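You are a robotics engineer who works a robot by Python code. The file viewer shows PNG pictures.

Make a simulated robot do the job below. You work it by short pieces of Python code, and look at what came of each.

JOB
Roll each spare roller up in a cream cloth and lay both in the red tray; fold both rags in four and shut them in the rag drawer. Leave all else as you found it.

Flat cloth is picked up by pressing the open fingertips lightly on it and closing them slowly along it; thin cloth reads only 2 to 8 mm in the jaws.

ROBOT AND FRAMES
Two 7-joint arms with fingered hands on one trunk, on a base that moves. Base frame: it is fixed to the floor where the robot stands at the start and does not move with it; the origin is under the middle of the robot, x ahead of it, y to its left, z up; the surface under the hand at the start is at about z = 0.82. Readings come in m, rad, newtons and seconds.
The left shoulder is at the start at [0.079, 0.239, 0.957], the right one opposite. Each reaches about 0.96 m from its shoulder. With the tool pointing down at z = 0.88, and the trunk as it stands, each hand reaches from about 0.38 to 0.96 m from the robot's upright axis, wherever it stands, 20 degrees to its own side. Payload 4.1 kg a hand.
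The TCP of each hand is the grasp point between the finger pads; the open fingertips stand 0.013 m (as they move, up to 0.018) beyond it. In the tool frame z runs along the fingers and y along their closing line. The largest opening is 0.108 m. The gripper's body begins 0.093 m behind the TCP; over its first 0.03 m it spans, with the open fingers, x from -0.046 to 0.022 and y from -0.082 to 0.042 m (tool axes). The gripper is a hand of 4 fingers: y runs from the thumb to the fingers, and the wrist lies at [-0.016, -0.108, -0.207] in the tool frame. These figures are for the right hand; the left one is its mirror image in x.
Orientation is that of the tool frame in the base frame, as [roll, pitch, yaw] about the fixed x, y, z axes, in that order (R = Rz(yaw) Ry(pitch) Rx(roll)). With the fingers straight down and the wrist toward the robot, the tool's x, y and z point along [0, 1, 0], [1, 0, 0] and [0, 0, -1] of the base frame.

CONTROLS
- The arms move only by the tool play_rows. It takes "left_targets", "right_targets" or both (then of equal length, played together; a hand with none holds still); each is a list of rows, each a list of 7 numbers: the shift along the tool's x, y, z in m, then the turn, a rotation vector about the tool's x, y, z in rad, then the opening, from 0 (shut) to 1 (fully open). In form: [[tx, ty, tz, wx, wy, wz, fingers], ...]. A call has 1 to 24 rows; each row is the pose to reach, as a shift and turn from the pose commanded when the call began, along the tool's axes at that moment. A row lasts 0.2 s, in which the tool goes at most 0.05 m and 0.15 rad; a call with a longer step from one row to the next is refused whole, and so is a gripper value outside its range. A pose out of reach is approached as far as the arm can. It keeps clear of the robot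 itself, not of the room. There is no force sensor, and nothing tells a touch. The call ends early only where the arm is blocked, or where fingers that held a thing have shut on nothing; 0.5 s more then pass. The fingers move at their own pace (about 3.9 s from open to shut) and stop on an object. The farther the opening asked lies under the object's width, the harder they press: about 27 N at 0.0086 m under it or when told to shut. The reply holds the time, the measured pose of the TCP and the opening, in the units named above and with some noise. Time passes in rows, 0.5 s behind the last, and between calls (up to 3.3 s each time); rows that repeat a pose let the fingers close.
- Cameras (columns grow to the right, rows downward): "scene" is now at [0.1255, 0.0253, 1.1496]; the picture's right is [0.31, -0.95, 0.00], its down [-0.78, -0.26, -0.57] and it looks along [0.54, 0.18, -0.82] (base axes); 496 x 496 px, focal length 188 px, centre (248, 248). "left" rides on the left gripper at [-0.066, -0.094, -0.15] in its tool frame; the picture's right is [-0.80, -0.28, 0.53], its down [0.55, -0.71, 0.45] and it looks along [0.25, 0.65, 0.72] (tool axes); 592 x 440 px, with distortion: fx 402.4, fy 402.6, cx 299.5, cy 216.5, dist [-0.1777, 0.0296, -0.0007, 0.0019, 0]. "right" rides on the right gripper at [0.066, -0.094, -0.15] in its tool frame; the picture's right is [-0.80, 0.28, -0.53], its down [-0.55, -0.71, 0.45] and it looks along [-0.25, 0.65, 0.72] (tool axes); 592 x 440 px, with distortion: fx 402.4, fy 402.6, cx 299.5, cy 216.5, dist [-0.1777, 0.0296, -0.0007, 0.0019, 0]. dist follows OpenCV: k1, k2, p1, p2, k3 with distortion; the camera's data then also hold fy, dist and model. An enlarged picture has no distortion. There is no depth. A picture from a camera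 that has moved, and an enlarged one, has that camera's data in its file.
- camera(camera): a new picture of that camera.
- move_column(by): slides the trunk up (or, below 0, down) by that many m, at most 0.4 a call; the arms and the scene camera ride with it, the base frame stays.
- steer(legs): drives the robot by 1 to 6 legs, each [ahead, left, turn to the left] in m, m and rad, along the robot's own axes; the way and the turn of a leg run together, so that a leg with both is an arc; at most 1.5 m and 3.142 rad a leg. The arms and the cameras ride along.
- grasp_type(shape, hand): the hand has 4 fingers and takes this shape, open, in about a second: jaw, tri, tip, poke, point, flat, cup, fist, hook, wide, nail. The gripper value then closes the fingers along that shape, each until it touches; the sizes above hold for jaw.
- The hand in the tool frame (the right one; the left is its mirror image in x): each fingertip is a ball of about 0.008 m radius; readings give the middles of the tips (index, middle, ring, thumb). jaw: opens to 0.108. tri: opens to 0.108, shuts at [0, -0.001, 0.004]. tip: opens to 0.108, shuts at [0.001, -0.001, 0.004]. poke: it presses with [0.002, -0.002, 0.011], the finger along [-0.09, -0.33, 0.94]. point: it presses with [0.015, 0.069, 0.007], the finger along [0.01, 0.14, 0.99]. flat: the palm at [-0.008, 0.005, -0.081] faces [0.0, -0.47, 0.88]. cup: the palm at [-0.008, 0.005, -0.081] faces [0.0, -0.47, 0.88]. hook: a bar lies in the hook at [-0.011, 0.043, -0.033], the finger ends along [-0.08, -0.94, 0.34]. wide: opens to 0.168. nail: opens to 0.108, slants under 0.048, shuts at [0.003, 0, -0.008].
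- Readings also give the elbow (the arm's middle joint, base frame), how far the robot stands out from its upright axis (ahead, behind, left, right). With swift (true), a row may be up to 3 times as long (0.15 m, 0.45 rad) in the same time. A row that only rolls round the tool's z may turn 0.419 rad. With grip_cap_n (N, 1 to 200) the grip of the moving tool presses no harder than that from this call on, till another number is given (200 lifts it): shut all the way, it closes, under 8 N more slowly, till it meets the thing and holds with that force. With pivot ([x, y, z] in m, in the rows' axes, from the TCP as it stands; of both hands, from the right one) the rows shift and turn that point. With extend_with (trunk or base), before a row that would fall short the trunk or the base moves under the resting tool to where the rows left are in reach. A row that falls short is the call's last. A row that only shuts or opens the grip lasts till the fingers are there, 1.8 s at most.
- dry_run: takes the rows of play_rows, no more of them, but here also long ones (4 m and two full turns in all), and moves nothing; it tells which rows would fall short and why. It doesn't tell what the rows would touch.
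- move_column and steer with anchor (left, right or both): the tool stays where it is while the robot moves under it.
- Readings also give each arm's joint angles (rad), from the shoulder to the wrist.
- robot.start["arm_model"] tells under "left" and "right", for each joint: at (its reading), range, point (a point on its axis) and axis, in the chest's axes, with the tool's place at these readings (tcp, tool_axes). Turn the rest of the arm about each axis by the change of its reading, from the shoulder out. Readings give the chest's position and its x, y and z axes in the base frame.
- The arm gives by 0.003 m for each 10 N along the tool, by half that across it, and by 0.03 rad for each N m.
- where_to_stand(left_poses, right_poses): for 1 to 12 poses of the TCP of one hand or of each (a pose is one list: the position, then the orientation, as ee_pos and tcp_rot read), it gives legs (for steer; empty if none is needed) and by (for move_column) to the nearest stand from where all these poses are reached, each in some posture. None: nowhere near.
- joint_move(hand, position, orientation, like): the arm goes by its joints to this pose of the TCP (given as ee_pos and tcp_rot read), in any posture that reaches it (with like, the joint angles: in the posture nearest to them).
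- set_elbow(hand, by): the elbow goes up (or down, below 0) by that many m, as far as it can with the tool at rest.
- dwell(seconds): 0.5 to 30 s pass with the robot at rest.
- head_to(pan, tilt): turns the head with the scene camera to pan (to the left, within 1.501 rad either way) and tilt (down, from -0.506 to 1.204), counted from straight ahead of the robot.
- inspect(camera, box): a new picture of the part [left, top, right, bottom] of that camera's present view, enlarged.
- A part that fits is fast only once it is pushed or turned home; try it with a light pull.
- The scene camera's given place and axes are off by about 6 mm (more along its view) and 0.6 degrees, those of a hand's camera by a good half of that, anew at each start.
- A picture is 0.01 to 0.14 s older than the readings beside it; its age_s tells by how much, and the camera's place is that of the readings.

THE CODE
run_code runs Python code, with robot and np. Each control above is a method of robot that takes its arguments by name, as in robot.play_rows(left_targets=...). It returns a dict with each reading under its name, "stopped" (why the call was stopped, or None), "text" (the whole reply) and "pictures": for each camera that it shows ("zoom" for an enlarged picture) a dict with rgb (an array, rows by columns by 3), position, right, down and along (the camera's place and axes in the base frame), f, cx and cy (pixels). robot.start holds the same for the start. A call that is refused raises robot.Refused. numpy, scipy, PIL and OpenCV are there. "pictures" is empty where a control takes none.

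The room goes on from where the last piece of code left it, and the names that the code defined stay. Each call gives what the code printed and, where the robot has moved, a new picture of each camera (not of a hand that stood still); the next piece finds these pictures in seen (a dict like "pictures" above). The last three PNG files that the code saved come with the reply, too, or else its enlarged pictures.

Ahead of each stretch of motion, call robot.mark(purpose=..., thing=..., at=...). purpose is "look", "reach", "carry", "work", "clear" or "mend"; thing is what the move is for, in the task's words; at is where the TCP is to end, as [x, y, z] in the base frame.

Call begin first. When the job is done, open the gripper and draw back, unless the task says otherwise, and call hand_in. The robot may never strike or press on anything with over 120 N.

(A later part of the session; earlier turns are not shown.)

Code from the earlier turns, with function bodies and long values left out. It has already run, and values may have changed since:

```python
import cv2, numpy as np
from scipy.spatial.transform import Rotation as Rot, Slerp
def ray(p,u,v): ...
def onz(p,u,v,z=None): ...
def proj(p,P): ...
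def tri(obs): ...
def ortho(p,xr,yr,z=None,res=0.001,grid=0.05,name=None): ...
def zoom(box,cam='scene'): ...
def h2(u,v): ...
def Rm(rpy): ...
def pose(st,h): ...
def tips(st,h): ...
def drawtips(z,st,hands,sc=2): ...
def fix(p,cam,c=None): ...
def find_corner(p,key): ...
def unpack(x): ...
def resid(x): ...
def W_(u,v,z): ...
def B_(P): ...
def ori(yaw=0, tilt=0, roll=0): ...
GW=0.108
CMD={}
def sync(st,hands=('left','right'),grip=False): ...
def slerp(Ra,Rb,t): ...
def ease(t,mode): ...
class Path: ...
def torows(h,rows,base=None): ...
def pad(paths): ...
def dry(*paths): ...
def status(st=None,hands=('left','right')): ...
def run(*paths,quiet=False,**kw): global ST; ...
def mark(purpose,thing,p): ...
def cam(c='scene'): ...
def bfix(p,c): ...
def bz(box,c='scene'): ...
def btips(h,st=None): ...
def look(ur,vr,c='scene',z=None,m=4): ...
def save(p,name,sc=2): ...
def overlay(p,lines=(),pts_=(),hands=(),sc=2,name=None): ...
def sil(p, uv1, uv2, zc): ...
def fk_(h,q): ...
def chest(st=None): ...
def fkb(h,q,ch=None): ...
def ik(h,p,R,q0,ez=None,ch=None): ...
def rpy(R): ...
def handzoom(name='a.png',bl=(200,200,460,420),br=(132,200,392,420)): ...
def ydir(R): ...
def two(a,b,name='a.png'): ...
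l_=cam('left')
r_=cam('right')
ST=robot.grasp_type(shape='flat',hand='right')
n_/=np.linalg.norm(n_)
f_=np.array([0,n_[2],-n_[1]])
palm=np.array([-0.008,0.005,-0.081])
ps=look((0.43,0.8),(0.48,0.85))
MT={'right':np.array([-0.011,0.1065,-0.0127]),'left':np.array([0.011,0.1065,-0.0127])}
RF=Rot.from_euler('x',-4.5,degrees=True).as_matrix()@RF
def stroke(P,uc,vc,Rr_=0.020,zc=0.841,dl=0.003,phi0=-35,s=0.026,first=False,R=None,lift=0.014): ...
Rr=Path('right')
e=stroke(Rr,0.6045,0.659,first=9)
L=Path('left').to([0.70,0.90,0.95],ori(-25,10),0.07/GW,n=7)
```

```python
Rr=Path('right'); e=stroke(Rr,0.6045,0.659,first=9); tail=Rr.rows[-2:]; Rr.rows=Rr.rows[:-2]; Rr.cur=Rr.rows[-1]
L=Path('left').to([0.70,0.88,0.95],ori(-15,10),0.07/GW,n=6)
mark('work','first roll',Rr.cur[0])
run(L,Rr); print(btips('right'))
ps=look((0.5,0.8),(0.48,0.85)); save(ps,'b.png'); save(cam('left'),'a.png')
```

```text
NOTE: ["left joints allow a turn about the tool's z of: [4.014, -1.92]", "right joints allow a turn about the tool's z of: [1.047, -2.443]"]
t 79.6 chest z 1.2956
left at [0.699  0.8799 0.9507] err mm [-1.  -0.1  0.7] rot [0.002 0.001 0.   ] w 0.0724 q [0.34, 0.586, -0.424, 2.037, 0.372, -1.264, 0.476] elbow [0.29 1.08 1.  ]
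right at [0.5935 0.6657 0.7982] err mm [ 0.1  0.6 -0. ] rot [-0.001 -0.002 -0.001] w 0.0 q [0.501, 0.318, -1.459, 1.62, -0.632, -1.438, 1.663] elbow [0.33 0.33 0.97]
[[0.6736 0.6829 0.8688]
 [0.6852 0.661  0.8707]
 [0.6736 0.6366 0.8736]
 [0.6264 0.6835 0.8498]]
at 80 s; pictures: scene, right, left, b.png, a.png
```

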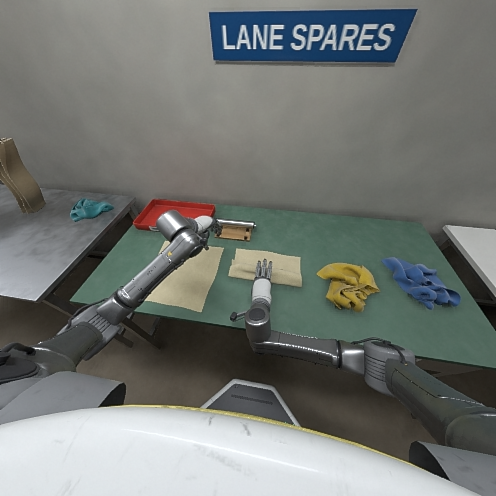

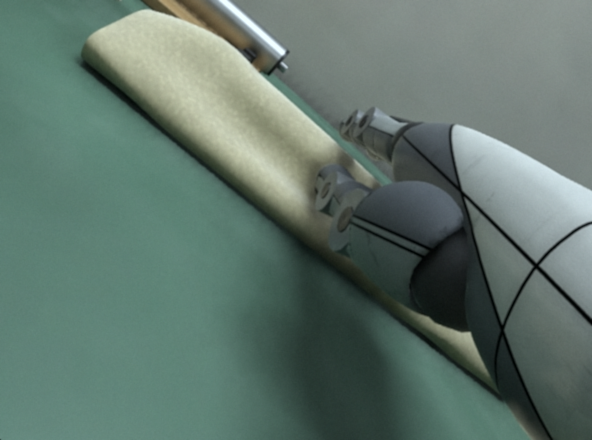

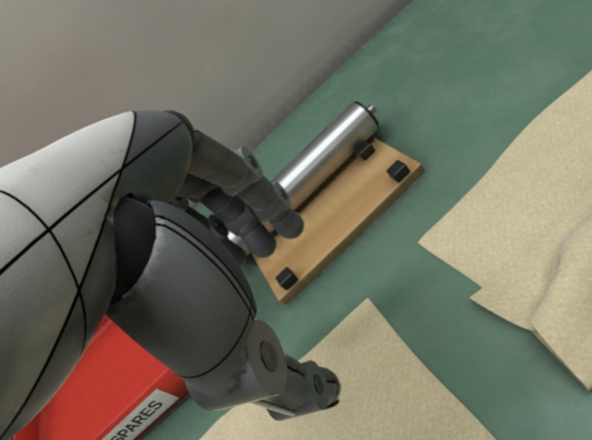

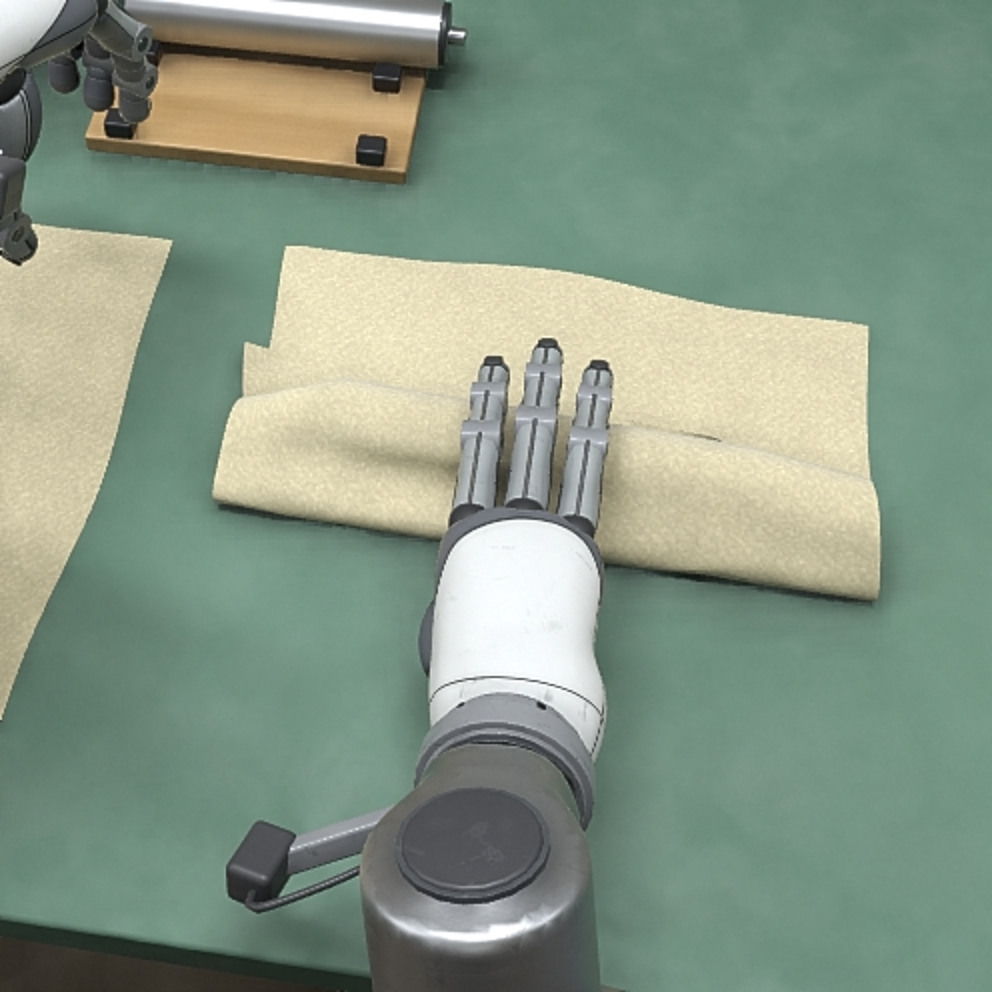

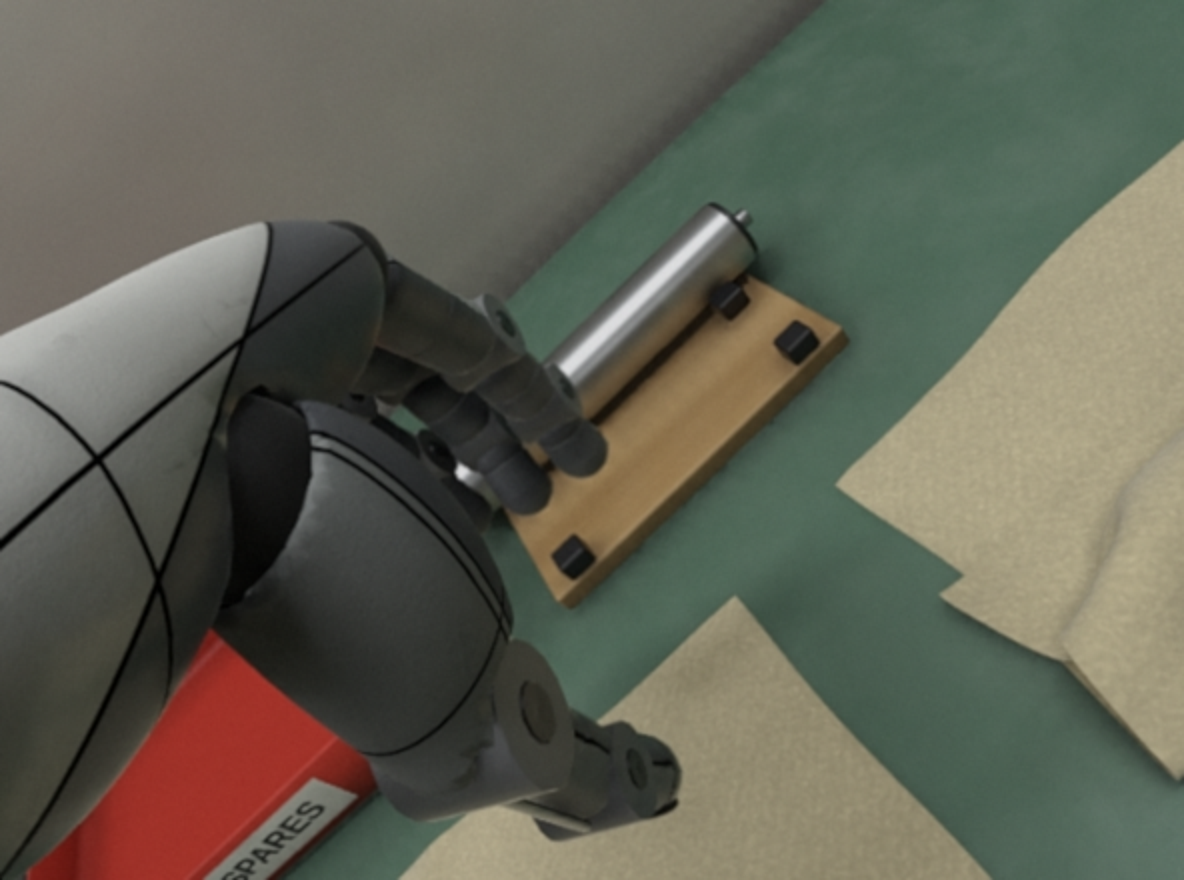

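```python
ortho(ps,(0.55,0.82),(0.47,0.87),z=0.841,res=0.0005,grid=0.02,name='a.png')
zl=bz((440,160,592,400),'left'); zr=bz((60,0,400,255),'right')
two(zl,zr,'b.png')
save(look((0.6,0.72),(0.72,0.84)),'c.png')
```

```text
at 80 s; pictures: a.png, b.png, c.png
```

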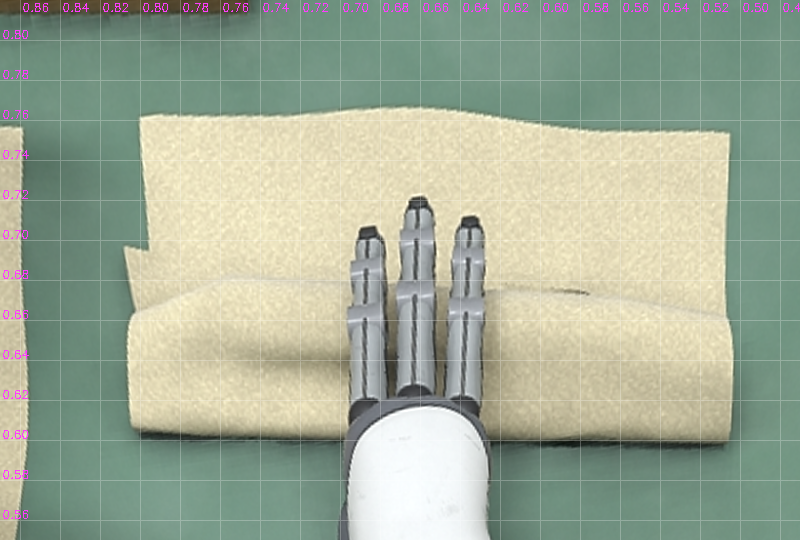

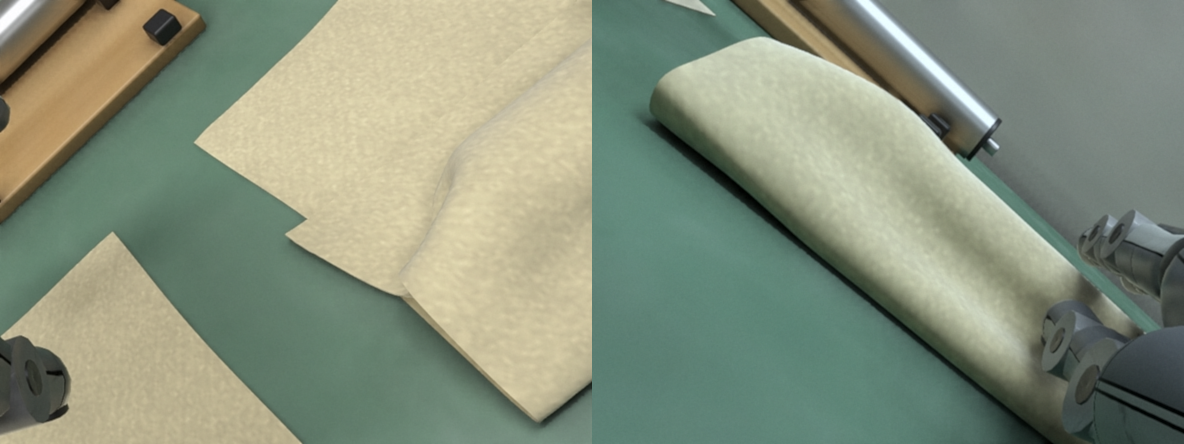

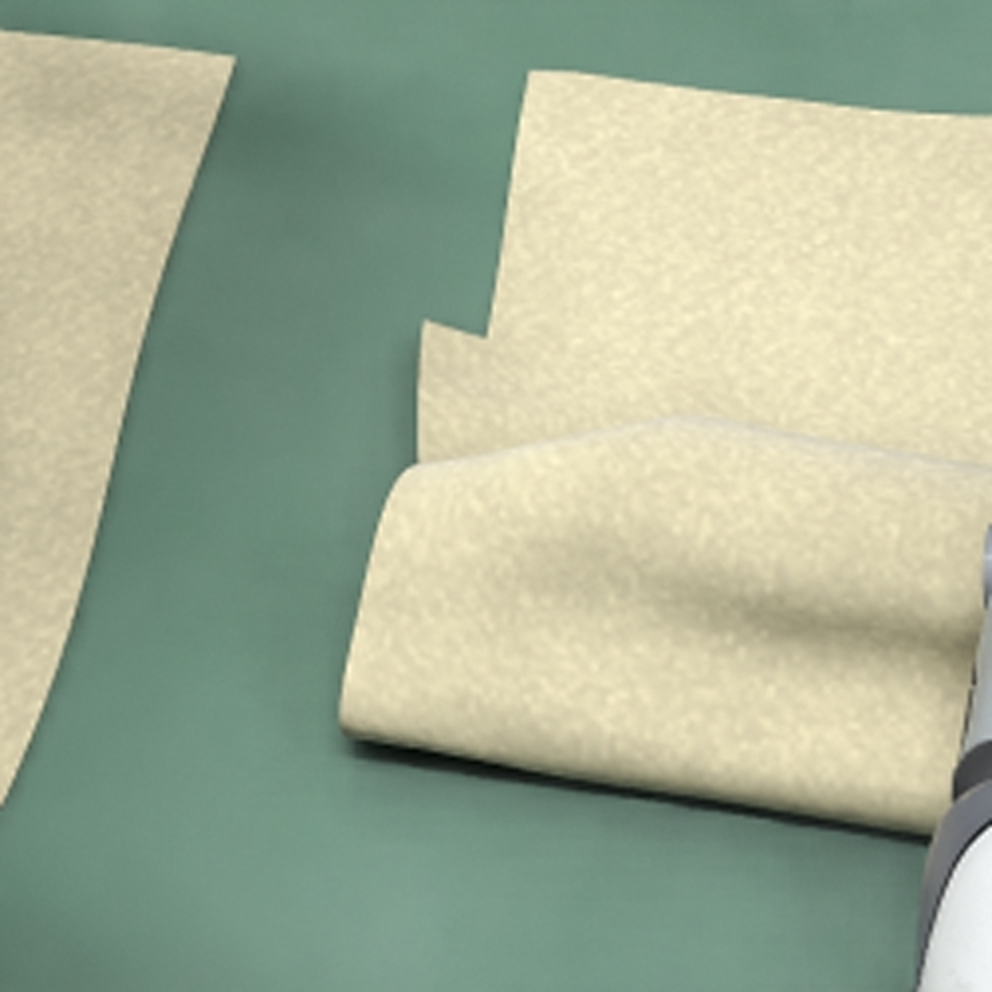

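```python
print(ST['right_fingertips'])
MT={'right':np.array(ST['right_fingertips'][1])}; MT['left']=MT['right']*[-1,1,1]
RF=Rot.from_euler('x',0,degrees=True).as_matrix()@ori(0,28,0)
print([(RF@np.array(t)).round(4) for t in ST['right_fingertips']])
mark('mend','first roll',[0.585,0.65,0.852])
Rl=ori(0,-4)
Rr=Path('right').to(d=[-0.01,0,0.035],n=2,e='in').to([0.53,0.44,0.87],RF,via=[[0.55,0.62,0.89]],n=6)
L=Path('left').hold(3).to([0.642,0.651,0.885],Rl,0.08/GW,via=[[0.68,0.72,0.96]],n=8).to([0.642,0.651,0.853],n=3,e='out')
dry(L,Rr)
run(L,Rr); print(btips('left'))
save(cam('left'),'a.png')
```

```text
[[0.0115, 0.1044, -0.0256], [-0.0104, 0.1147, -0.0202], [-0.035, 0.105, -0.0265], [0.0136, 0.0539, -0.0311]]
[array([0.0802, 0.0115, 0.0716]), array([ 0.0918, -0.0104,  0.0717]), array([ 0.0803, -0.035 ,  0.0727]), array([0.033 , 0.0136, 0.0528])]
14 rows; every row is in reach
left fingertips at the last pose, as now bent (base frame): [[0.721, 0.599, 0.846], [0.722, 0.618, 0.846], [0.724, 0.635, 0.851], [0.638, 0.618, 0.853]]
right fingertips at the last pose, as now bent (base frame): [[0.636, 0.414, 0.942], [0.647, 0.39, 0.942], [0.635, 0.367, 0.943], [0.589, 0.419, 0.922]]
Traceback (most recent call last):
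  File "code34", line 11, in <module>
    run(L,Rr); print(btips('left'))
    ~~~^^^^^^
  File "code11", line 68, in run
    r=robot.play_rows(**{p.h+'_targets':torows(p.h,p.rows[a:b]) for p in paths},**kw); ST=r
Refused: row 5 steps farther than a row can; nothing moved
at 80 s; pictures: scene
```

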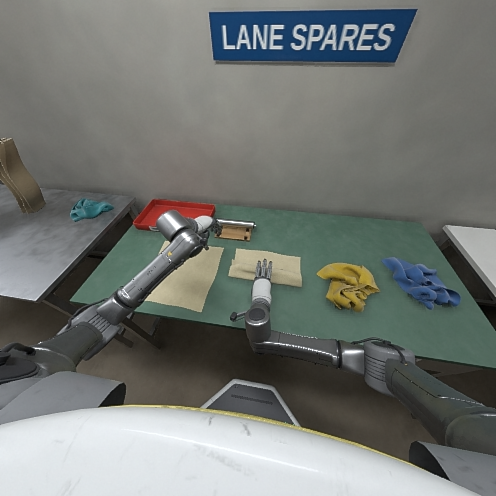

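```python
_to=Path.to
def to2(s,p=None,R=None,g=None,n=None,**kw):
    k=len(s.rows); cur=s.cur
    while True:
        _to(s,p,R,g,n,**kw); new=[cur]+s.rows[k:]
        ok=all(np.linalg.norm(b[0]-a[0])<0.049 and np.linalg.norm(Rot.from_matrix(a[1].T@b[1]).as_rotvec())<0.146 for a,b in zip(new[:-1],new[1:]))
        if ok: return s
        n=len(new); s.rows=s.rows[:k]; s.cur=cur
Path.to=to2
Rr=Path('right').to(d=[-0.01,0,0.035],n=2,e='in').to([0.53,0.44,0.87],RF,via=[[0.55,0.62,0.89]],n=6)
L=Path('left').hold(3).to([0.642,0.651,0.885],Rl,0.08/GW,via=[[0.68,0.72,0.96]],n=8).to([0.642,0.651,0.853],n=3,e='out')
run(L,Rr); print(btips('left'))
save(cam('left'),'a.png')
```

```text
NOTE: ["left joints allow a turn about the tool's z of: [4.189, -0.873]", "right joints allow a turn about the tool's z of: [1.745, -4.189]"]
t 83.8 chest z 1.2961
left at [0.6414 0.6509 0.8542] err mm [-0.6 -0.1  1.2] rot [-0.    -0.003 -0.006] w 0.0799 q [0.522, 0.218, -0.916, 1.754, 0.04, -1.567, 1.072] elbow [0.35 0.93 0.98]
right at [0.5305 0.4397 0.8701] err mm [ 0.5 -0.3  0.1] rot [ 0.002 -0.002  0.002] w 0.0 q [0.314, 0.988, -1.388, 2.169, -0.724, -1.279, 1.801] elbow [0.24 0.11 1.08]
[[0.6875 0.6416 0.8457]
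 [0.6889 0.6602 0.8473]
 [0.6892 0.678  0.8506]
 [0.5936 0.6563 0.8538]]
at 84 s; pictures: scene, right, left, a.png
```

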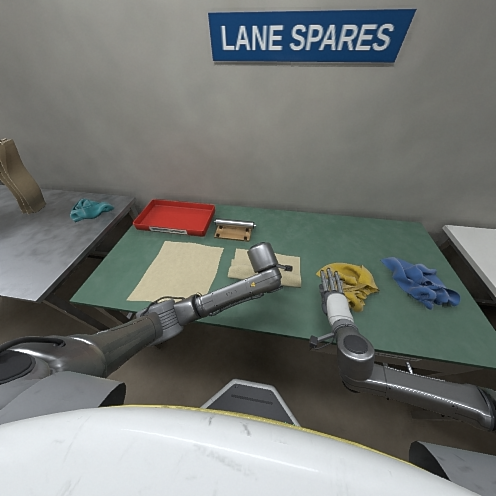

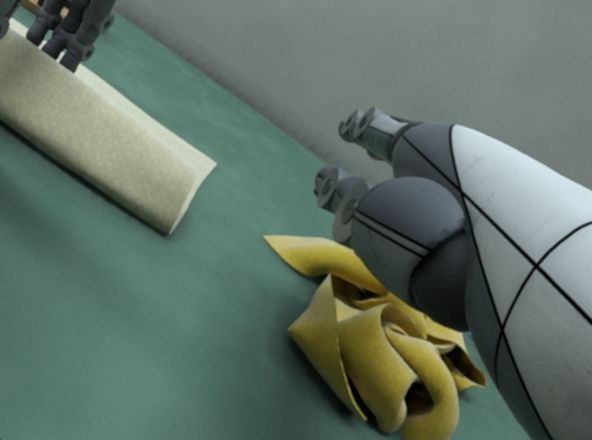

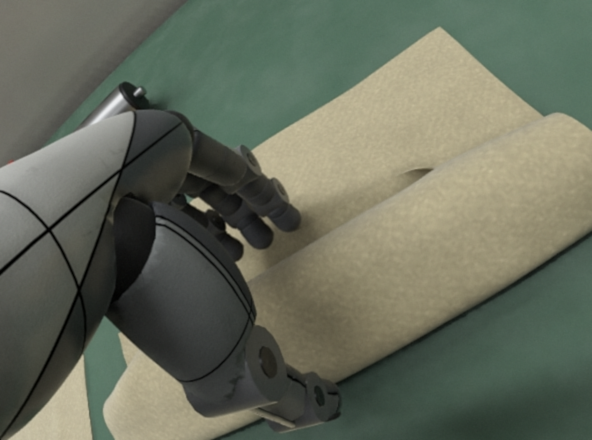

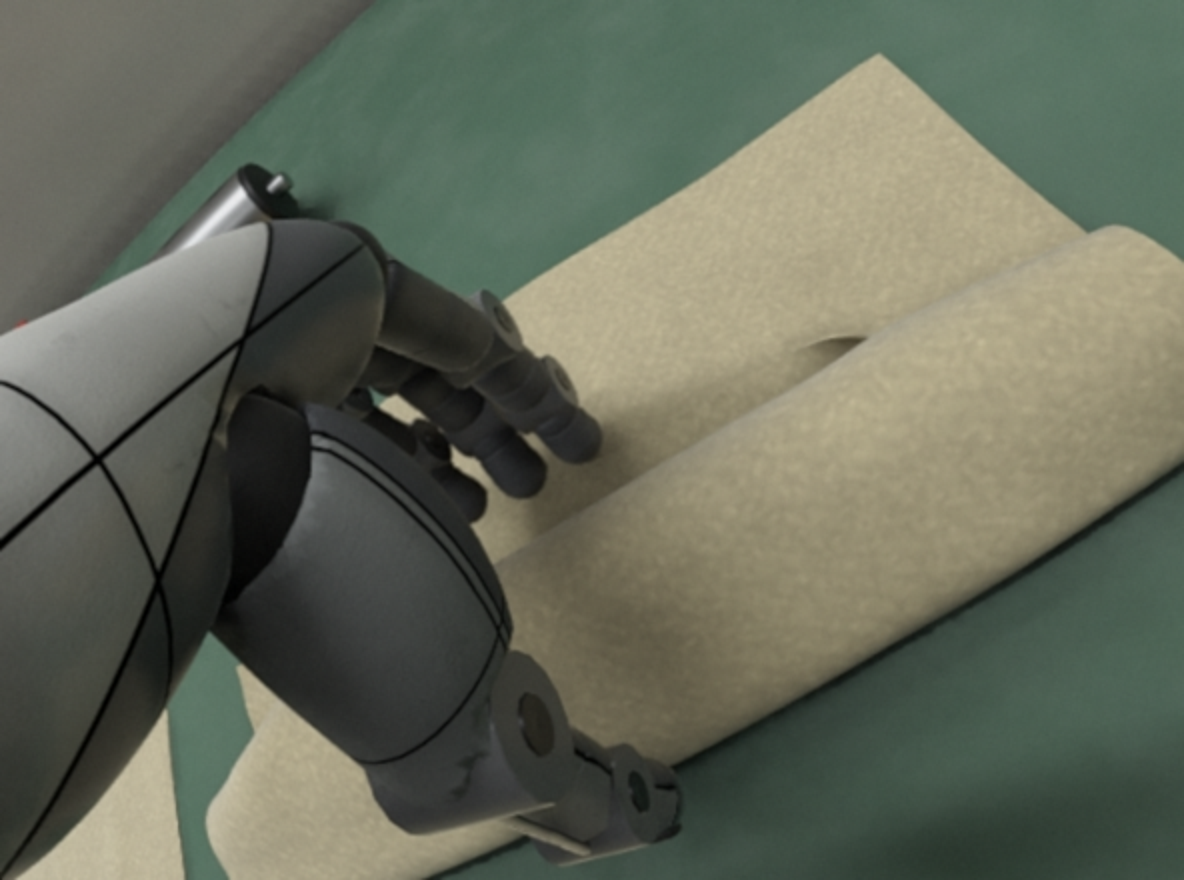

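```python
def tang(p,uv,side,r=0.0205,zc=0.8415):
    o,d=ray(p,*uv); n=np.hypot(d[0],d[2]); u=o[0]+d[0]*(zc-o[2])/d[2]
    return u-side*r/(abs(d[2])/n), o[1]+d[1]*(zc-o[2])/d[2]
pl=cam('left')
for uv in [(520,552),(700,440),(900,322)]: print('far',tang(pl,h2(*uv),1))
for uv in [(700,752),(900,640),(1100,518)]: print('near',tang(pl,h2(*uv),-1))
```

```text
far (np.float64(0.6457697710308685), np.float64(0.6719386782974496))
far (np.float64(0.6438835913461818), np.float64(0.6138772464059633))
far (np.float64(0.6401680092594313), np.float64(0.5577333414256049))
near (np.float64(0.6216938792878475), np.float64(0.6459113211456713))
near (np.float64(0.62184409511155), np.float64(0.5967587508317507))
near (np.float64(0.6216190256271026), np.float64(0.5506119489798542))
at 84 s; pictures: none, as the robot has not moved
```

```python
L=Path('left').to(d=[-0.055,0,-0.002],n=9)
run(L); print(btips('left'))
pl=cam('left'); save(pl,'a.png'); ps=look((0.5,0.8),(0.48,0.85)); ortho(ps,(0.52,0.82),(0.47,0.87),z=0.841,res=0.0005,grid=0.02,name='b.png')
```

```text
NOTE: ["left joints allow a turn about the tool's z of: [4.538, -0.698]"]
t 86.0 chest z 1.2954
left at [0.5871 0.6507 0.8526] err mm [ 0.1 -0.3  1.6] rot [-0.    -0.003 -0.004] w 0.0802 q [0.433, 0.23, -0.972, 1.892, -0.033, -1.646, 1.105] elbow [0.31 0.94 0.96]
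[[0.6332 0.6415 0.8441]
 [0.6346 0.6601 0.8457]
 [0.6349 0.6779 0.849 ]
 [0.5393 0.656  0.8522]]
at 86 s; pictures: scene, left, a.png, b.png
```

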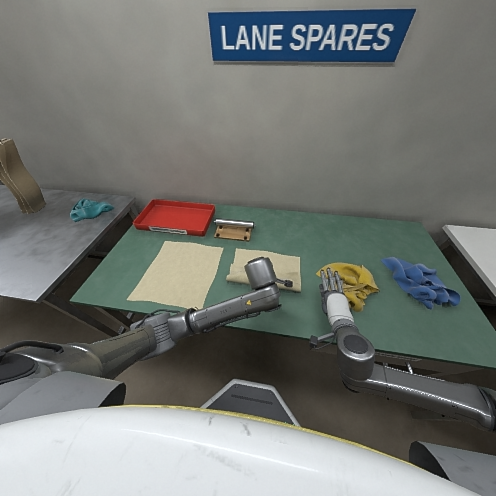

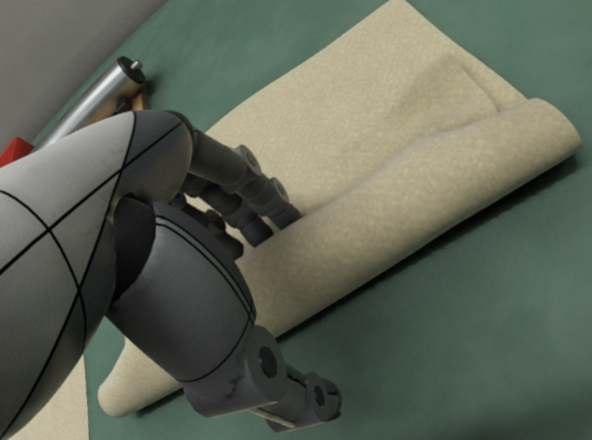

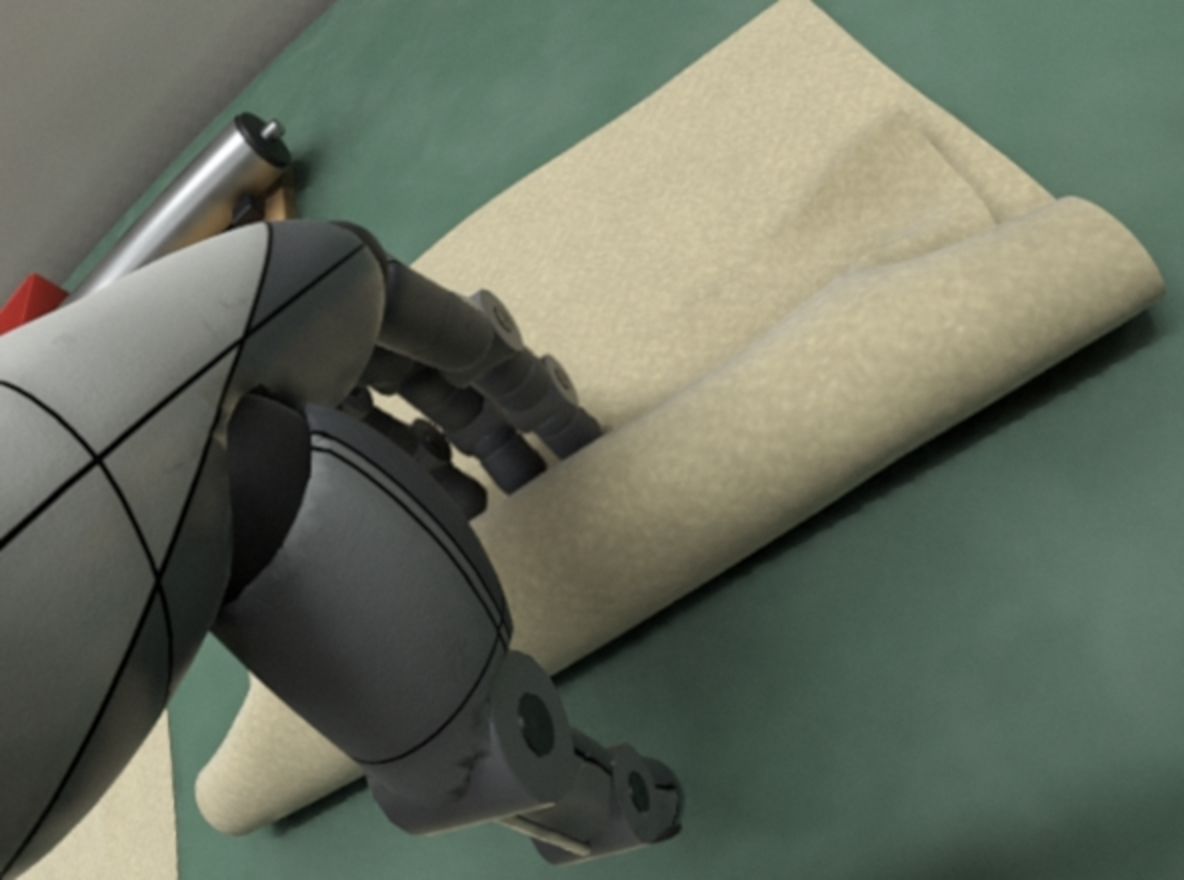

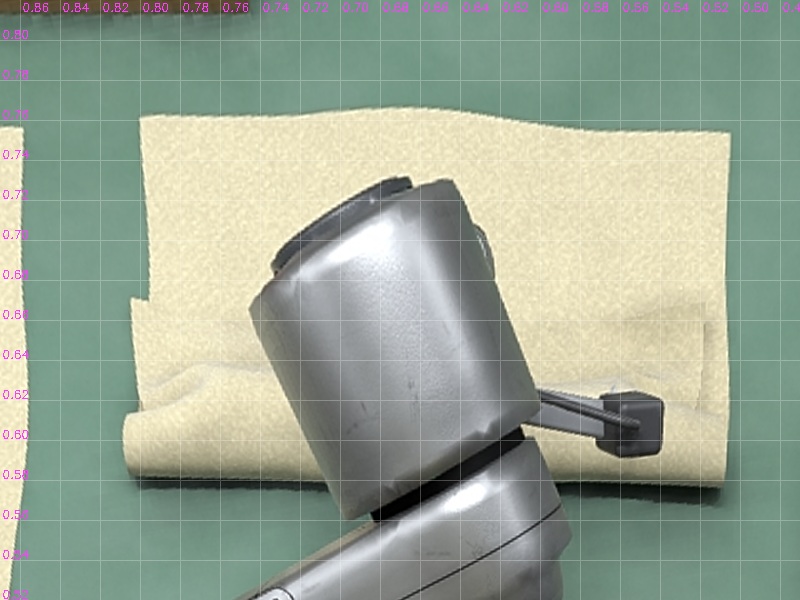

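```python
for uv in [(620,422),(720,367)]: print('far',tang(pl,h2(*uv),1))
for uv in [(600,648),(800,523),(1000,393)]: print('near',tang(pl,h2(*uv),-1))
def stroke(P,uc,vc,Rr_=0.020,zc=0.841,dl=0.003,phi0=-28,s=0.027,first=False,R=None,via=None):
    R=RF if R is None else R; off=R@MT[P.h]; rho=Rr_+0.007
    def at(c,phi,rad,s_=0):
        a=np.radians(phi); return np.array([c+rad*np.sin(a)+s_*np.cos(a),vc,zc+rad*np.cos(a)-s_*np.sin(a)])-off
    pre=at(uc,phi0,rho+0.005)
    if first: P.to(pre,R,via=via or [pre+[-0.01,0,0.05]],n=first)
    else:
        P.to(d=[-0.001,0,0.011],n=1); P.to(pre,R,via=[np.array([pre[0],pre[1],P.cur[0][2]+0.004])],n=3,e='lin')
    P.add(at(uc,phi0,rho-dl*0.7))
    for ph in np.linspace(phi0,0,3)[1:]:
        c=uc+rho*np.radians(ph-phi0); P.add(at(c,ph,rho-dl))
    for k in (0.3,0.58,0.83,1.0): P.add(at(c+s*k,0,rho-dl,s*k))
    return c+s
L=Path('left').to(d=[0.008,0,0.004],n=2,e='in').to([0.60,0.86,0.94],ori(-35,10),0.07/GW,via=[[0.60,0.66,0.94]],n=8)
Rr=Path('right').hold(5); e=stroke(Rr,0.605,0.659,first=8,via=[[0.50,0.66,0.87]]); print(e)
mark('work','first roll',Rr.cur[0])
run(L,Rr); print(btips('right'),ST['right_fingertips'])
ps=look((0.5,0.8),(0.48,0.85)); save(ps,'b.png'); save(cam('left'),'a.png')
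```

```text
far (np.float64(0.6058508277181563), np.float64(0.6301378688457426))
far (np.float64(0.6023300547167563), np.float64(0.5997184163669834))
near (np.float64(0.6012666714620127), np.float64(0.6584834390777248))
near (np.float64(0.6019431138045263), np.float64(0.6022132576395843))
near (np.float64(0.6021605692715565), np.float64(0.55063454033833))
0.6451946891450772
NOTE: ["left joints allow a turn about the tool's z of: [4.712, -1.745]", "right joints allow a turn about the tool's z of: [1.047, -3.665]"]
t 91.1 chest z 1.2955
left at [0.5994 0.8597 0.9412] err mm [-0.6 -0.3  1.2] rot [-0.001 -0.005 -0.002] w 0.07 q [0.246, 0.93, -0.616, 2.278, 0.567, -0.983, 0.456] elbow [0.24 1.18 1.07]
right at [0.5808 0.6695 0.7935] err mm [0.4 0.1 0.2] rot [ 0.    -0.002  0.003] w 0.1037 q [0.457, 0.33, -1.447, 1.634, -0.675, -1.391, 1.726] elbow [0.31 0.33 0.96]
[[0.6588 0.6828 0.8657]
 [0.6716 0.6586 0.8656]
 [0.661  0.6347 0.8663]
 [0.6131 0.6845 0.8447]] [[0.0131, 0.1029, -0.0269], [-0.0111, 0.1141, -0.0208], [-0.035, 0.105, -0.0265], [0.0149, 0.0527, -0.0299]]
at 91 s; pictures: scene, right, left, b.png, a.png
```

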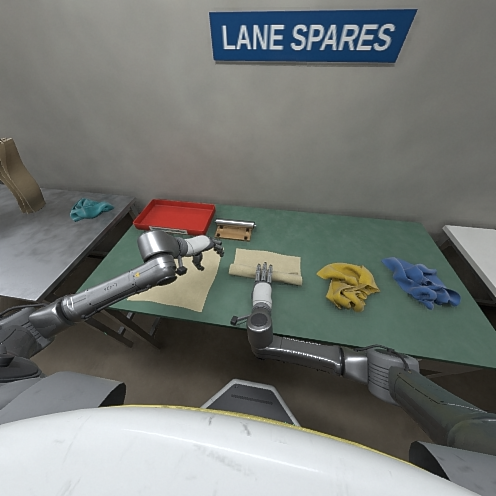

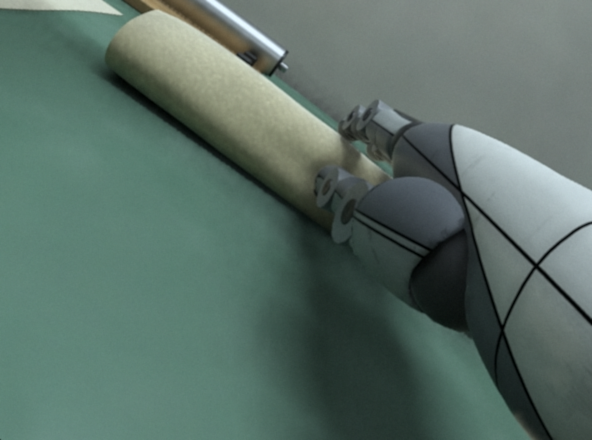

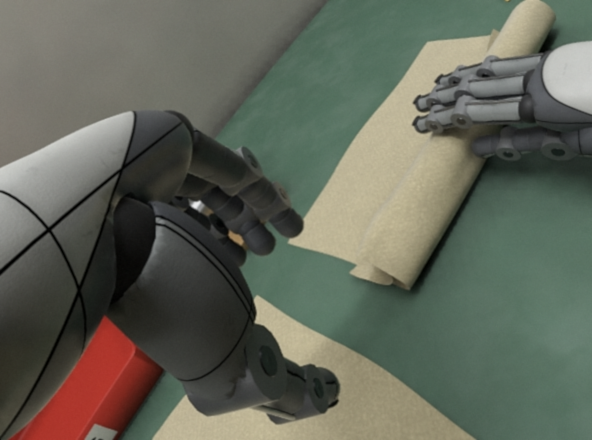

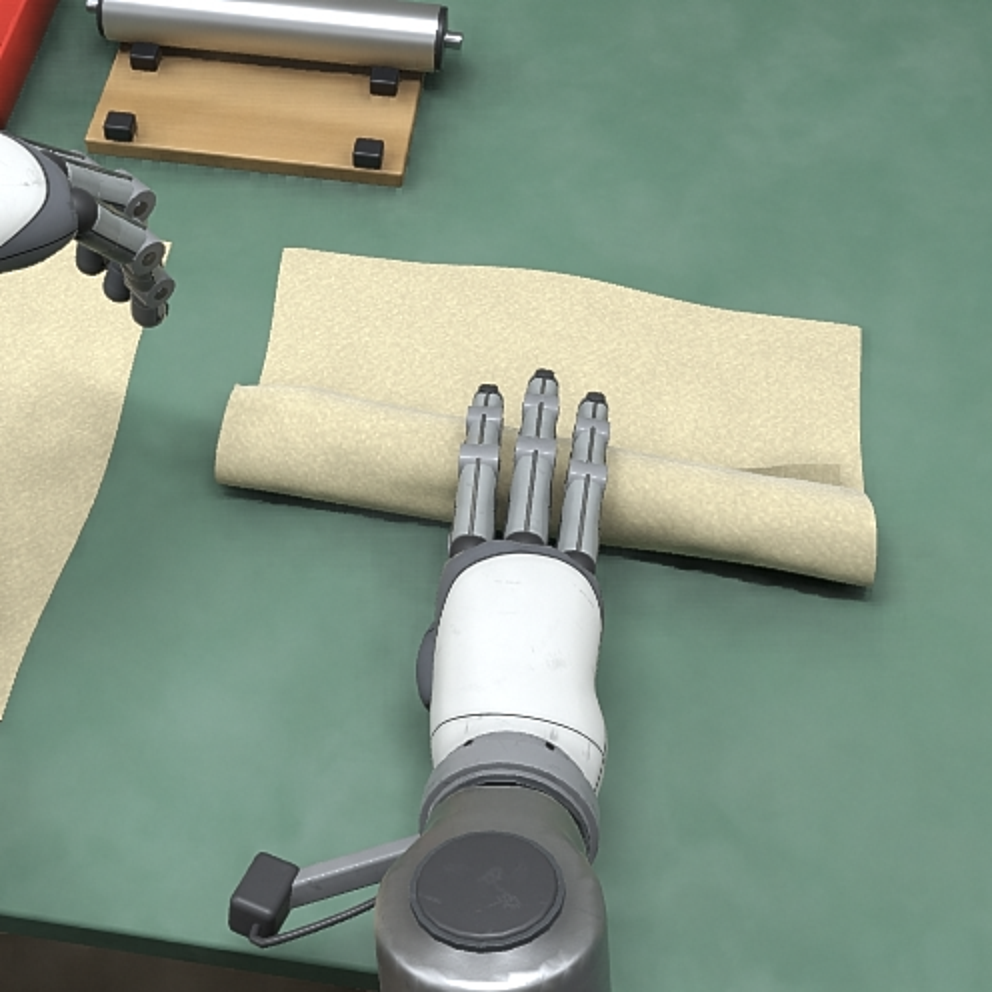

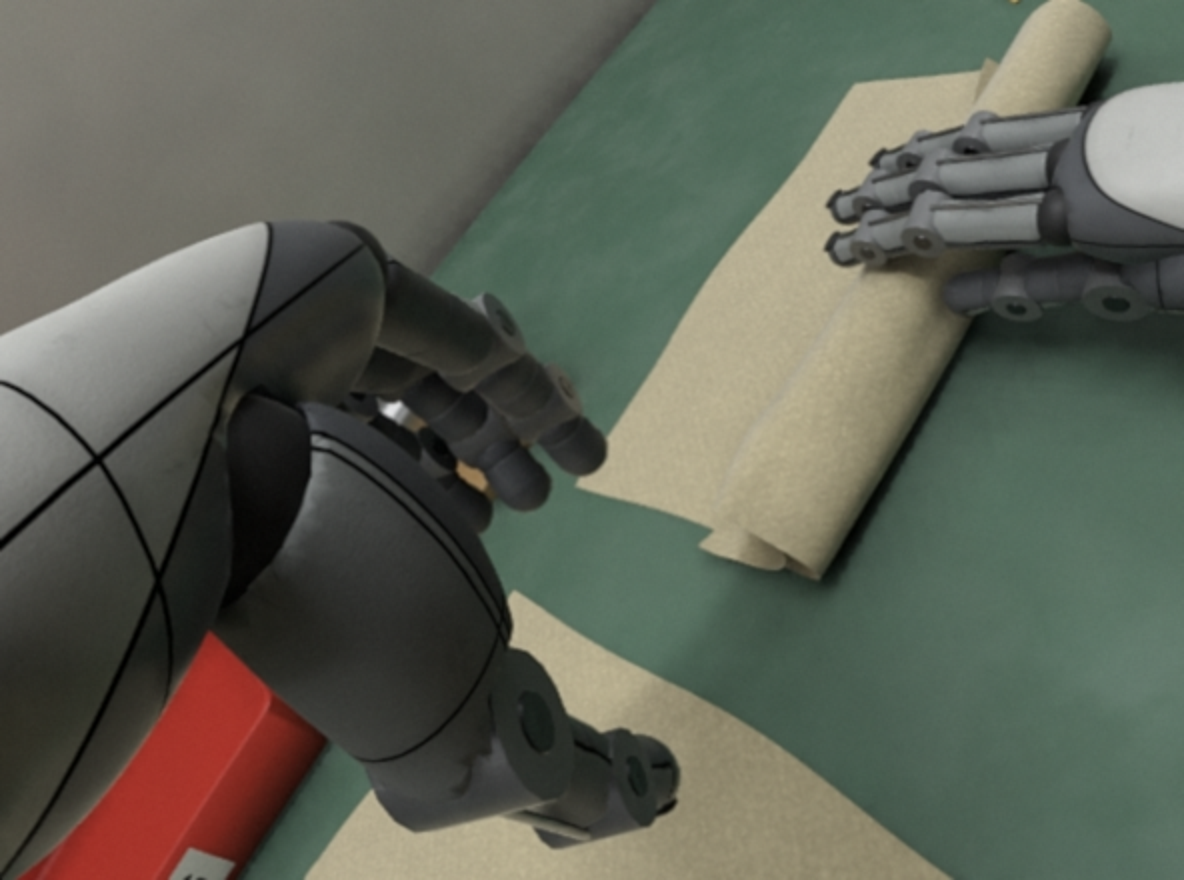

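```python
ortho(ps,(0.55,0.82),(0.47,0.87),z=0.841,res=0.0005,grid=0.02,name='b.png')
zl=bz((320,90,560,310),'left'); save(zl,'a.png')
```

```text
at 91 s; pictures: b.png, a.png
```

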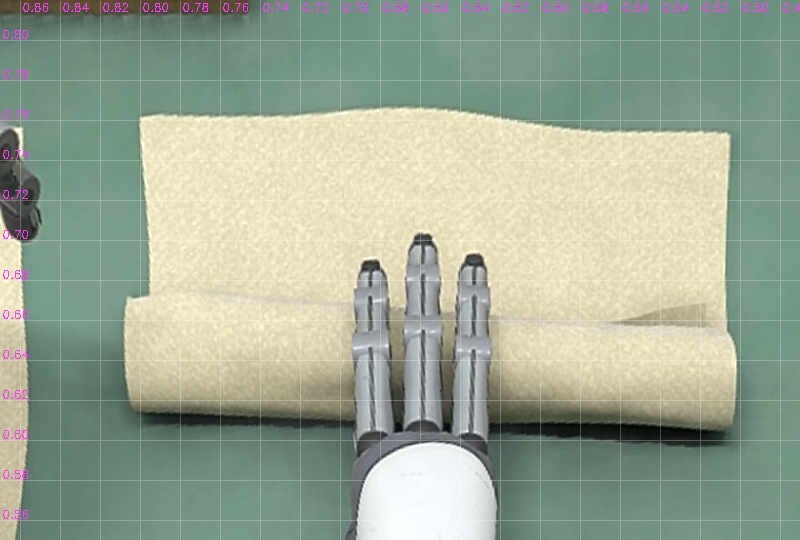

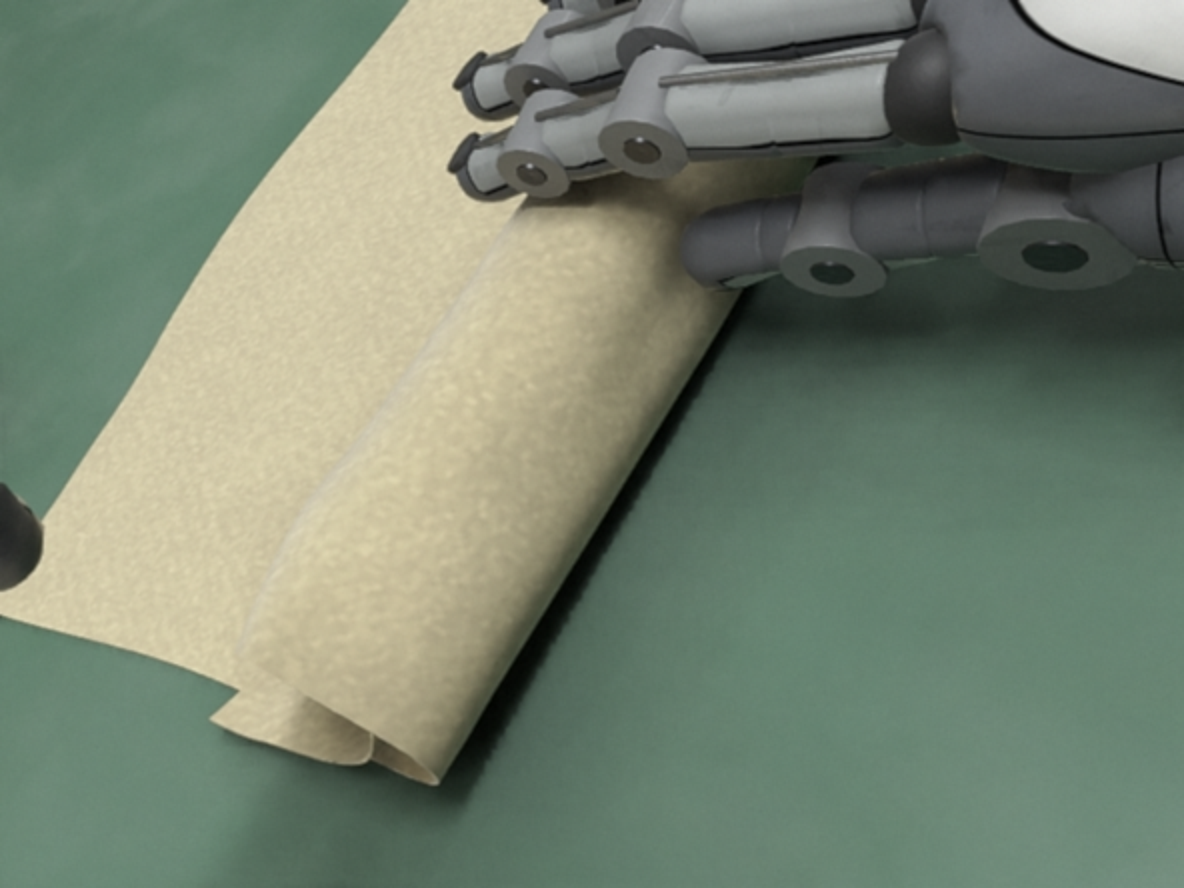

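```python
Rr=Path('right'); e=stroke(Rr,0.638,0.655,dl=0.004,s=0.025,zc=0.8415); print(e)
mark('work','first roll',Rr.cur[0])
run(Rr); print(btips('right'),ST['right_fingertips'])
ps=look((0.5,0.8),(0.48,0.85)); ortho(ps,(0.55,0.82),(0.47,0.87),z=0.842,res=0.0005,grid=0.02,name='b.png')
zl=bz((300,60,560,310),'left'); save(zl,'a.png')
```

```text
0.6761946891450772
NOTE: ["right joints allow a turn about the tool's z of: [1.047, -3.84]"]
t 93.9 chest z 1.2955
right at [0.6093 0.6654 0.7925] err mm [-0.1 -0.  -0.3] rot [ 0.    -0.002  0.003] w 0.1037 q [0.492, 0.333, -1.421, 1.588, -0.641, -1.34, 1.733] elbow [0.33 0.33 0.97]
[[0.6883 0.6779 0.8648]
 [0.7001 0.6546 0.8646]
 [0.6895 0.6306 0.8653]
 [0.6416 0.6804 0.8437]] [[0.0123, 0.1038, -0.0265], [-0.0111, 0.1141, -0.0208], [-0.035, 0.105, -0.0265], [0.0149, 0.0527, -0.0299]]
at 94 s; pictures: scene, right, b.png, a.png
```

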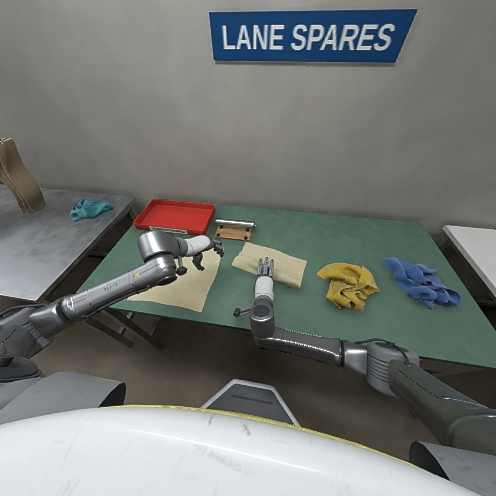

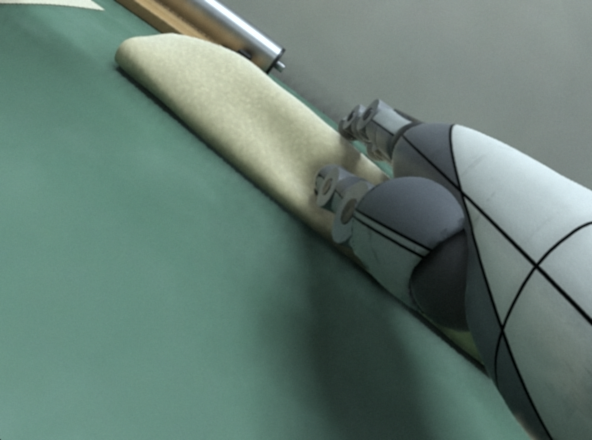

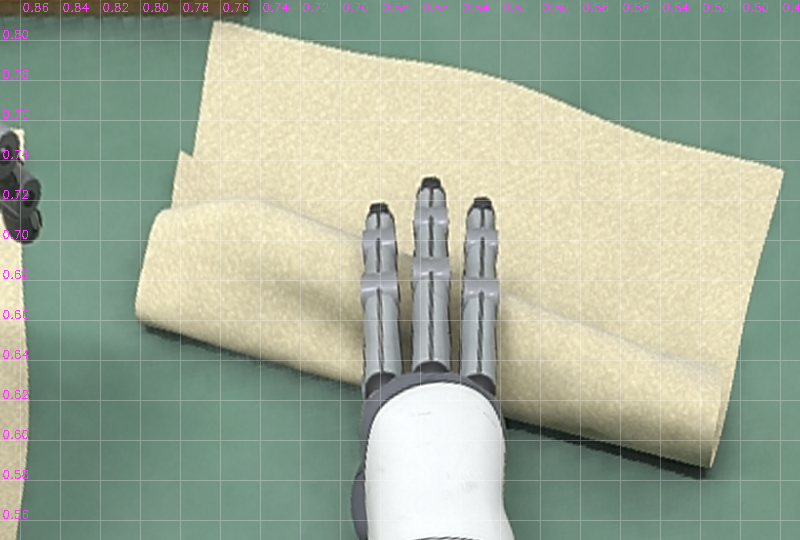

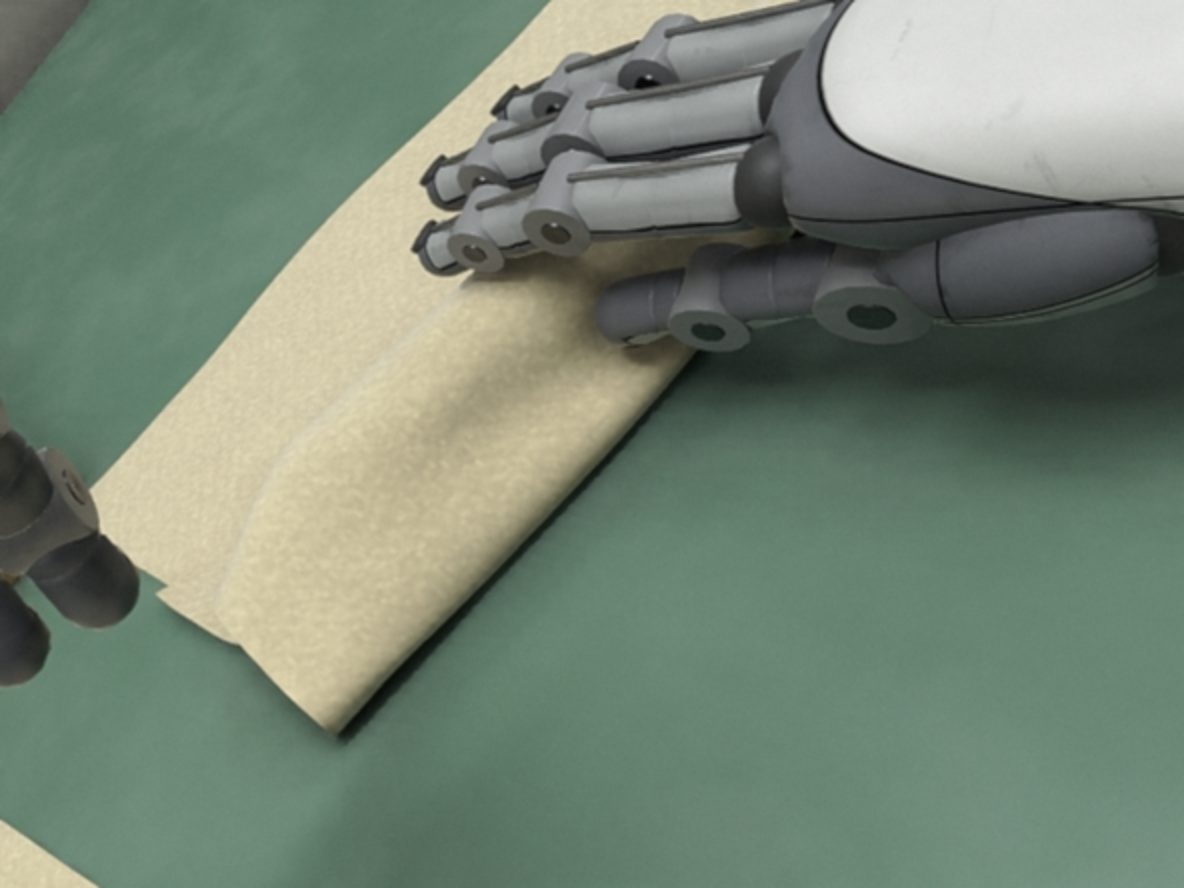

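```python
zr=bz((290,80,430,260),'right'); zl2=bz((380,90,560,200),'left'); zs=look((0.58,0.72),(0.61,0.71),z=0.85)
overlay(zr,hands=['right'],name='a.png'); overlay(zl2,hands=['right'],name='b.png'); overlay(zs,hands=['right'],name='c.png')
```

```text
at 94 s; pictures: a.png, b.png, c.png
```

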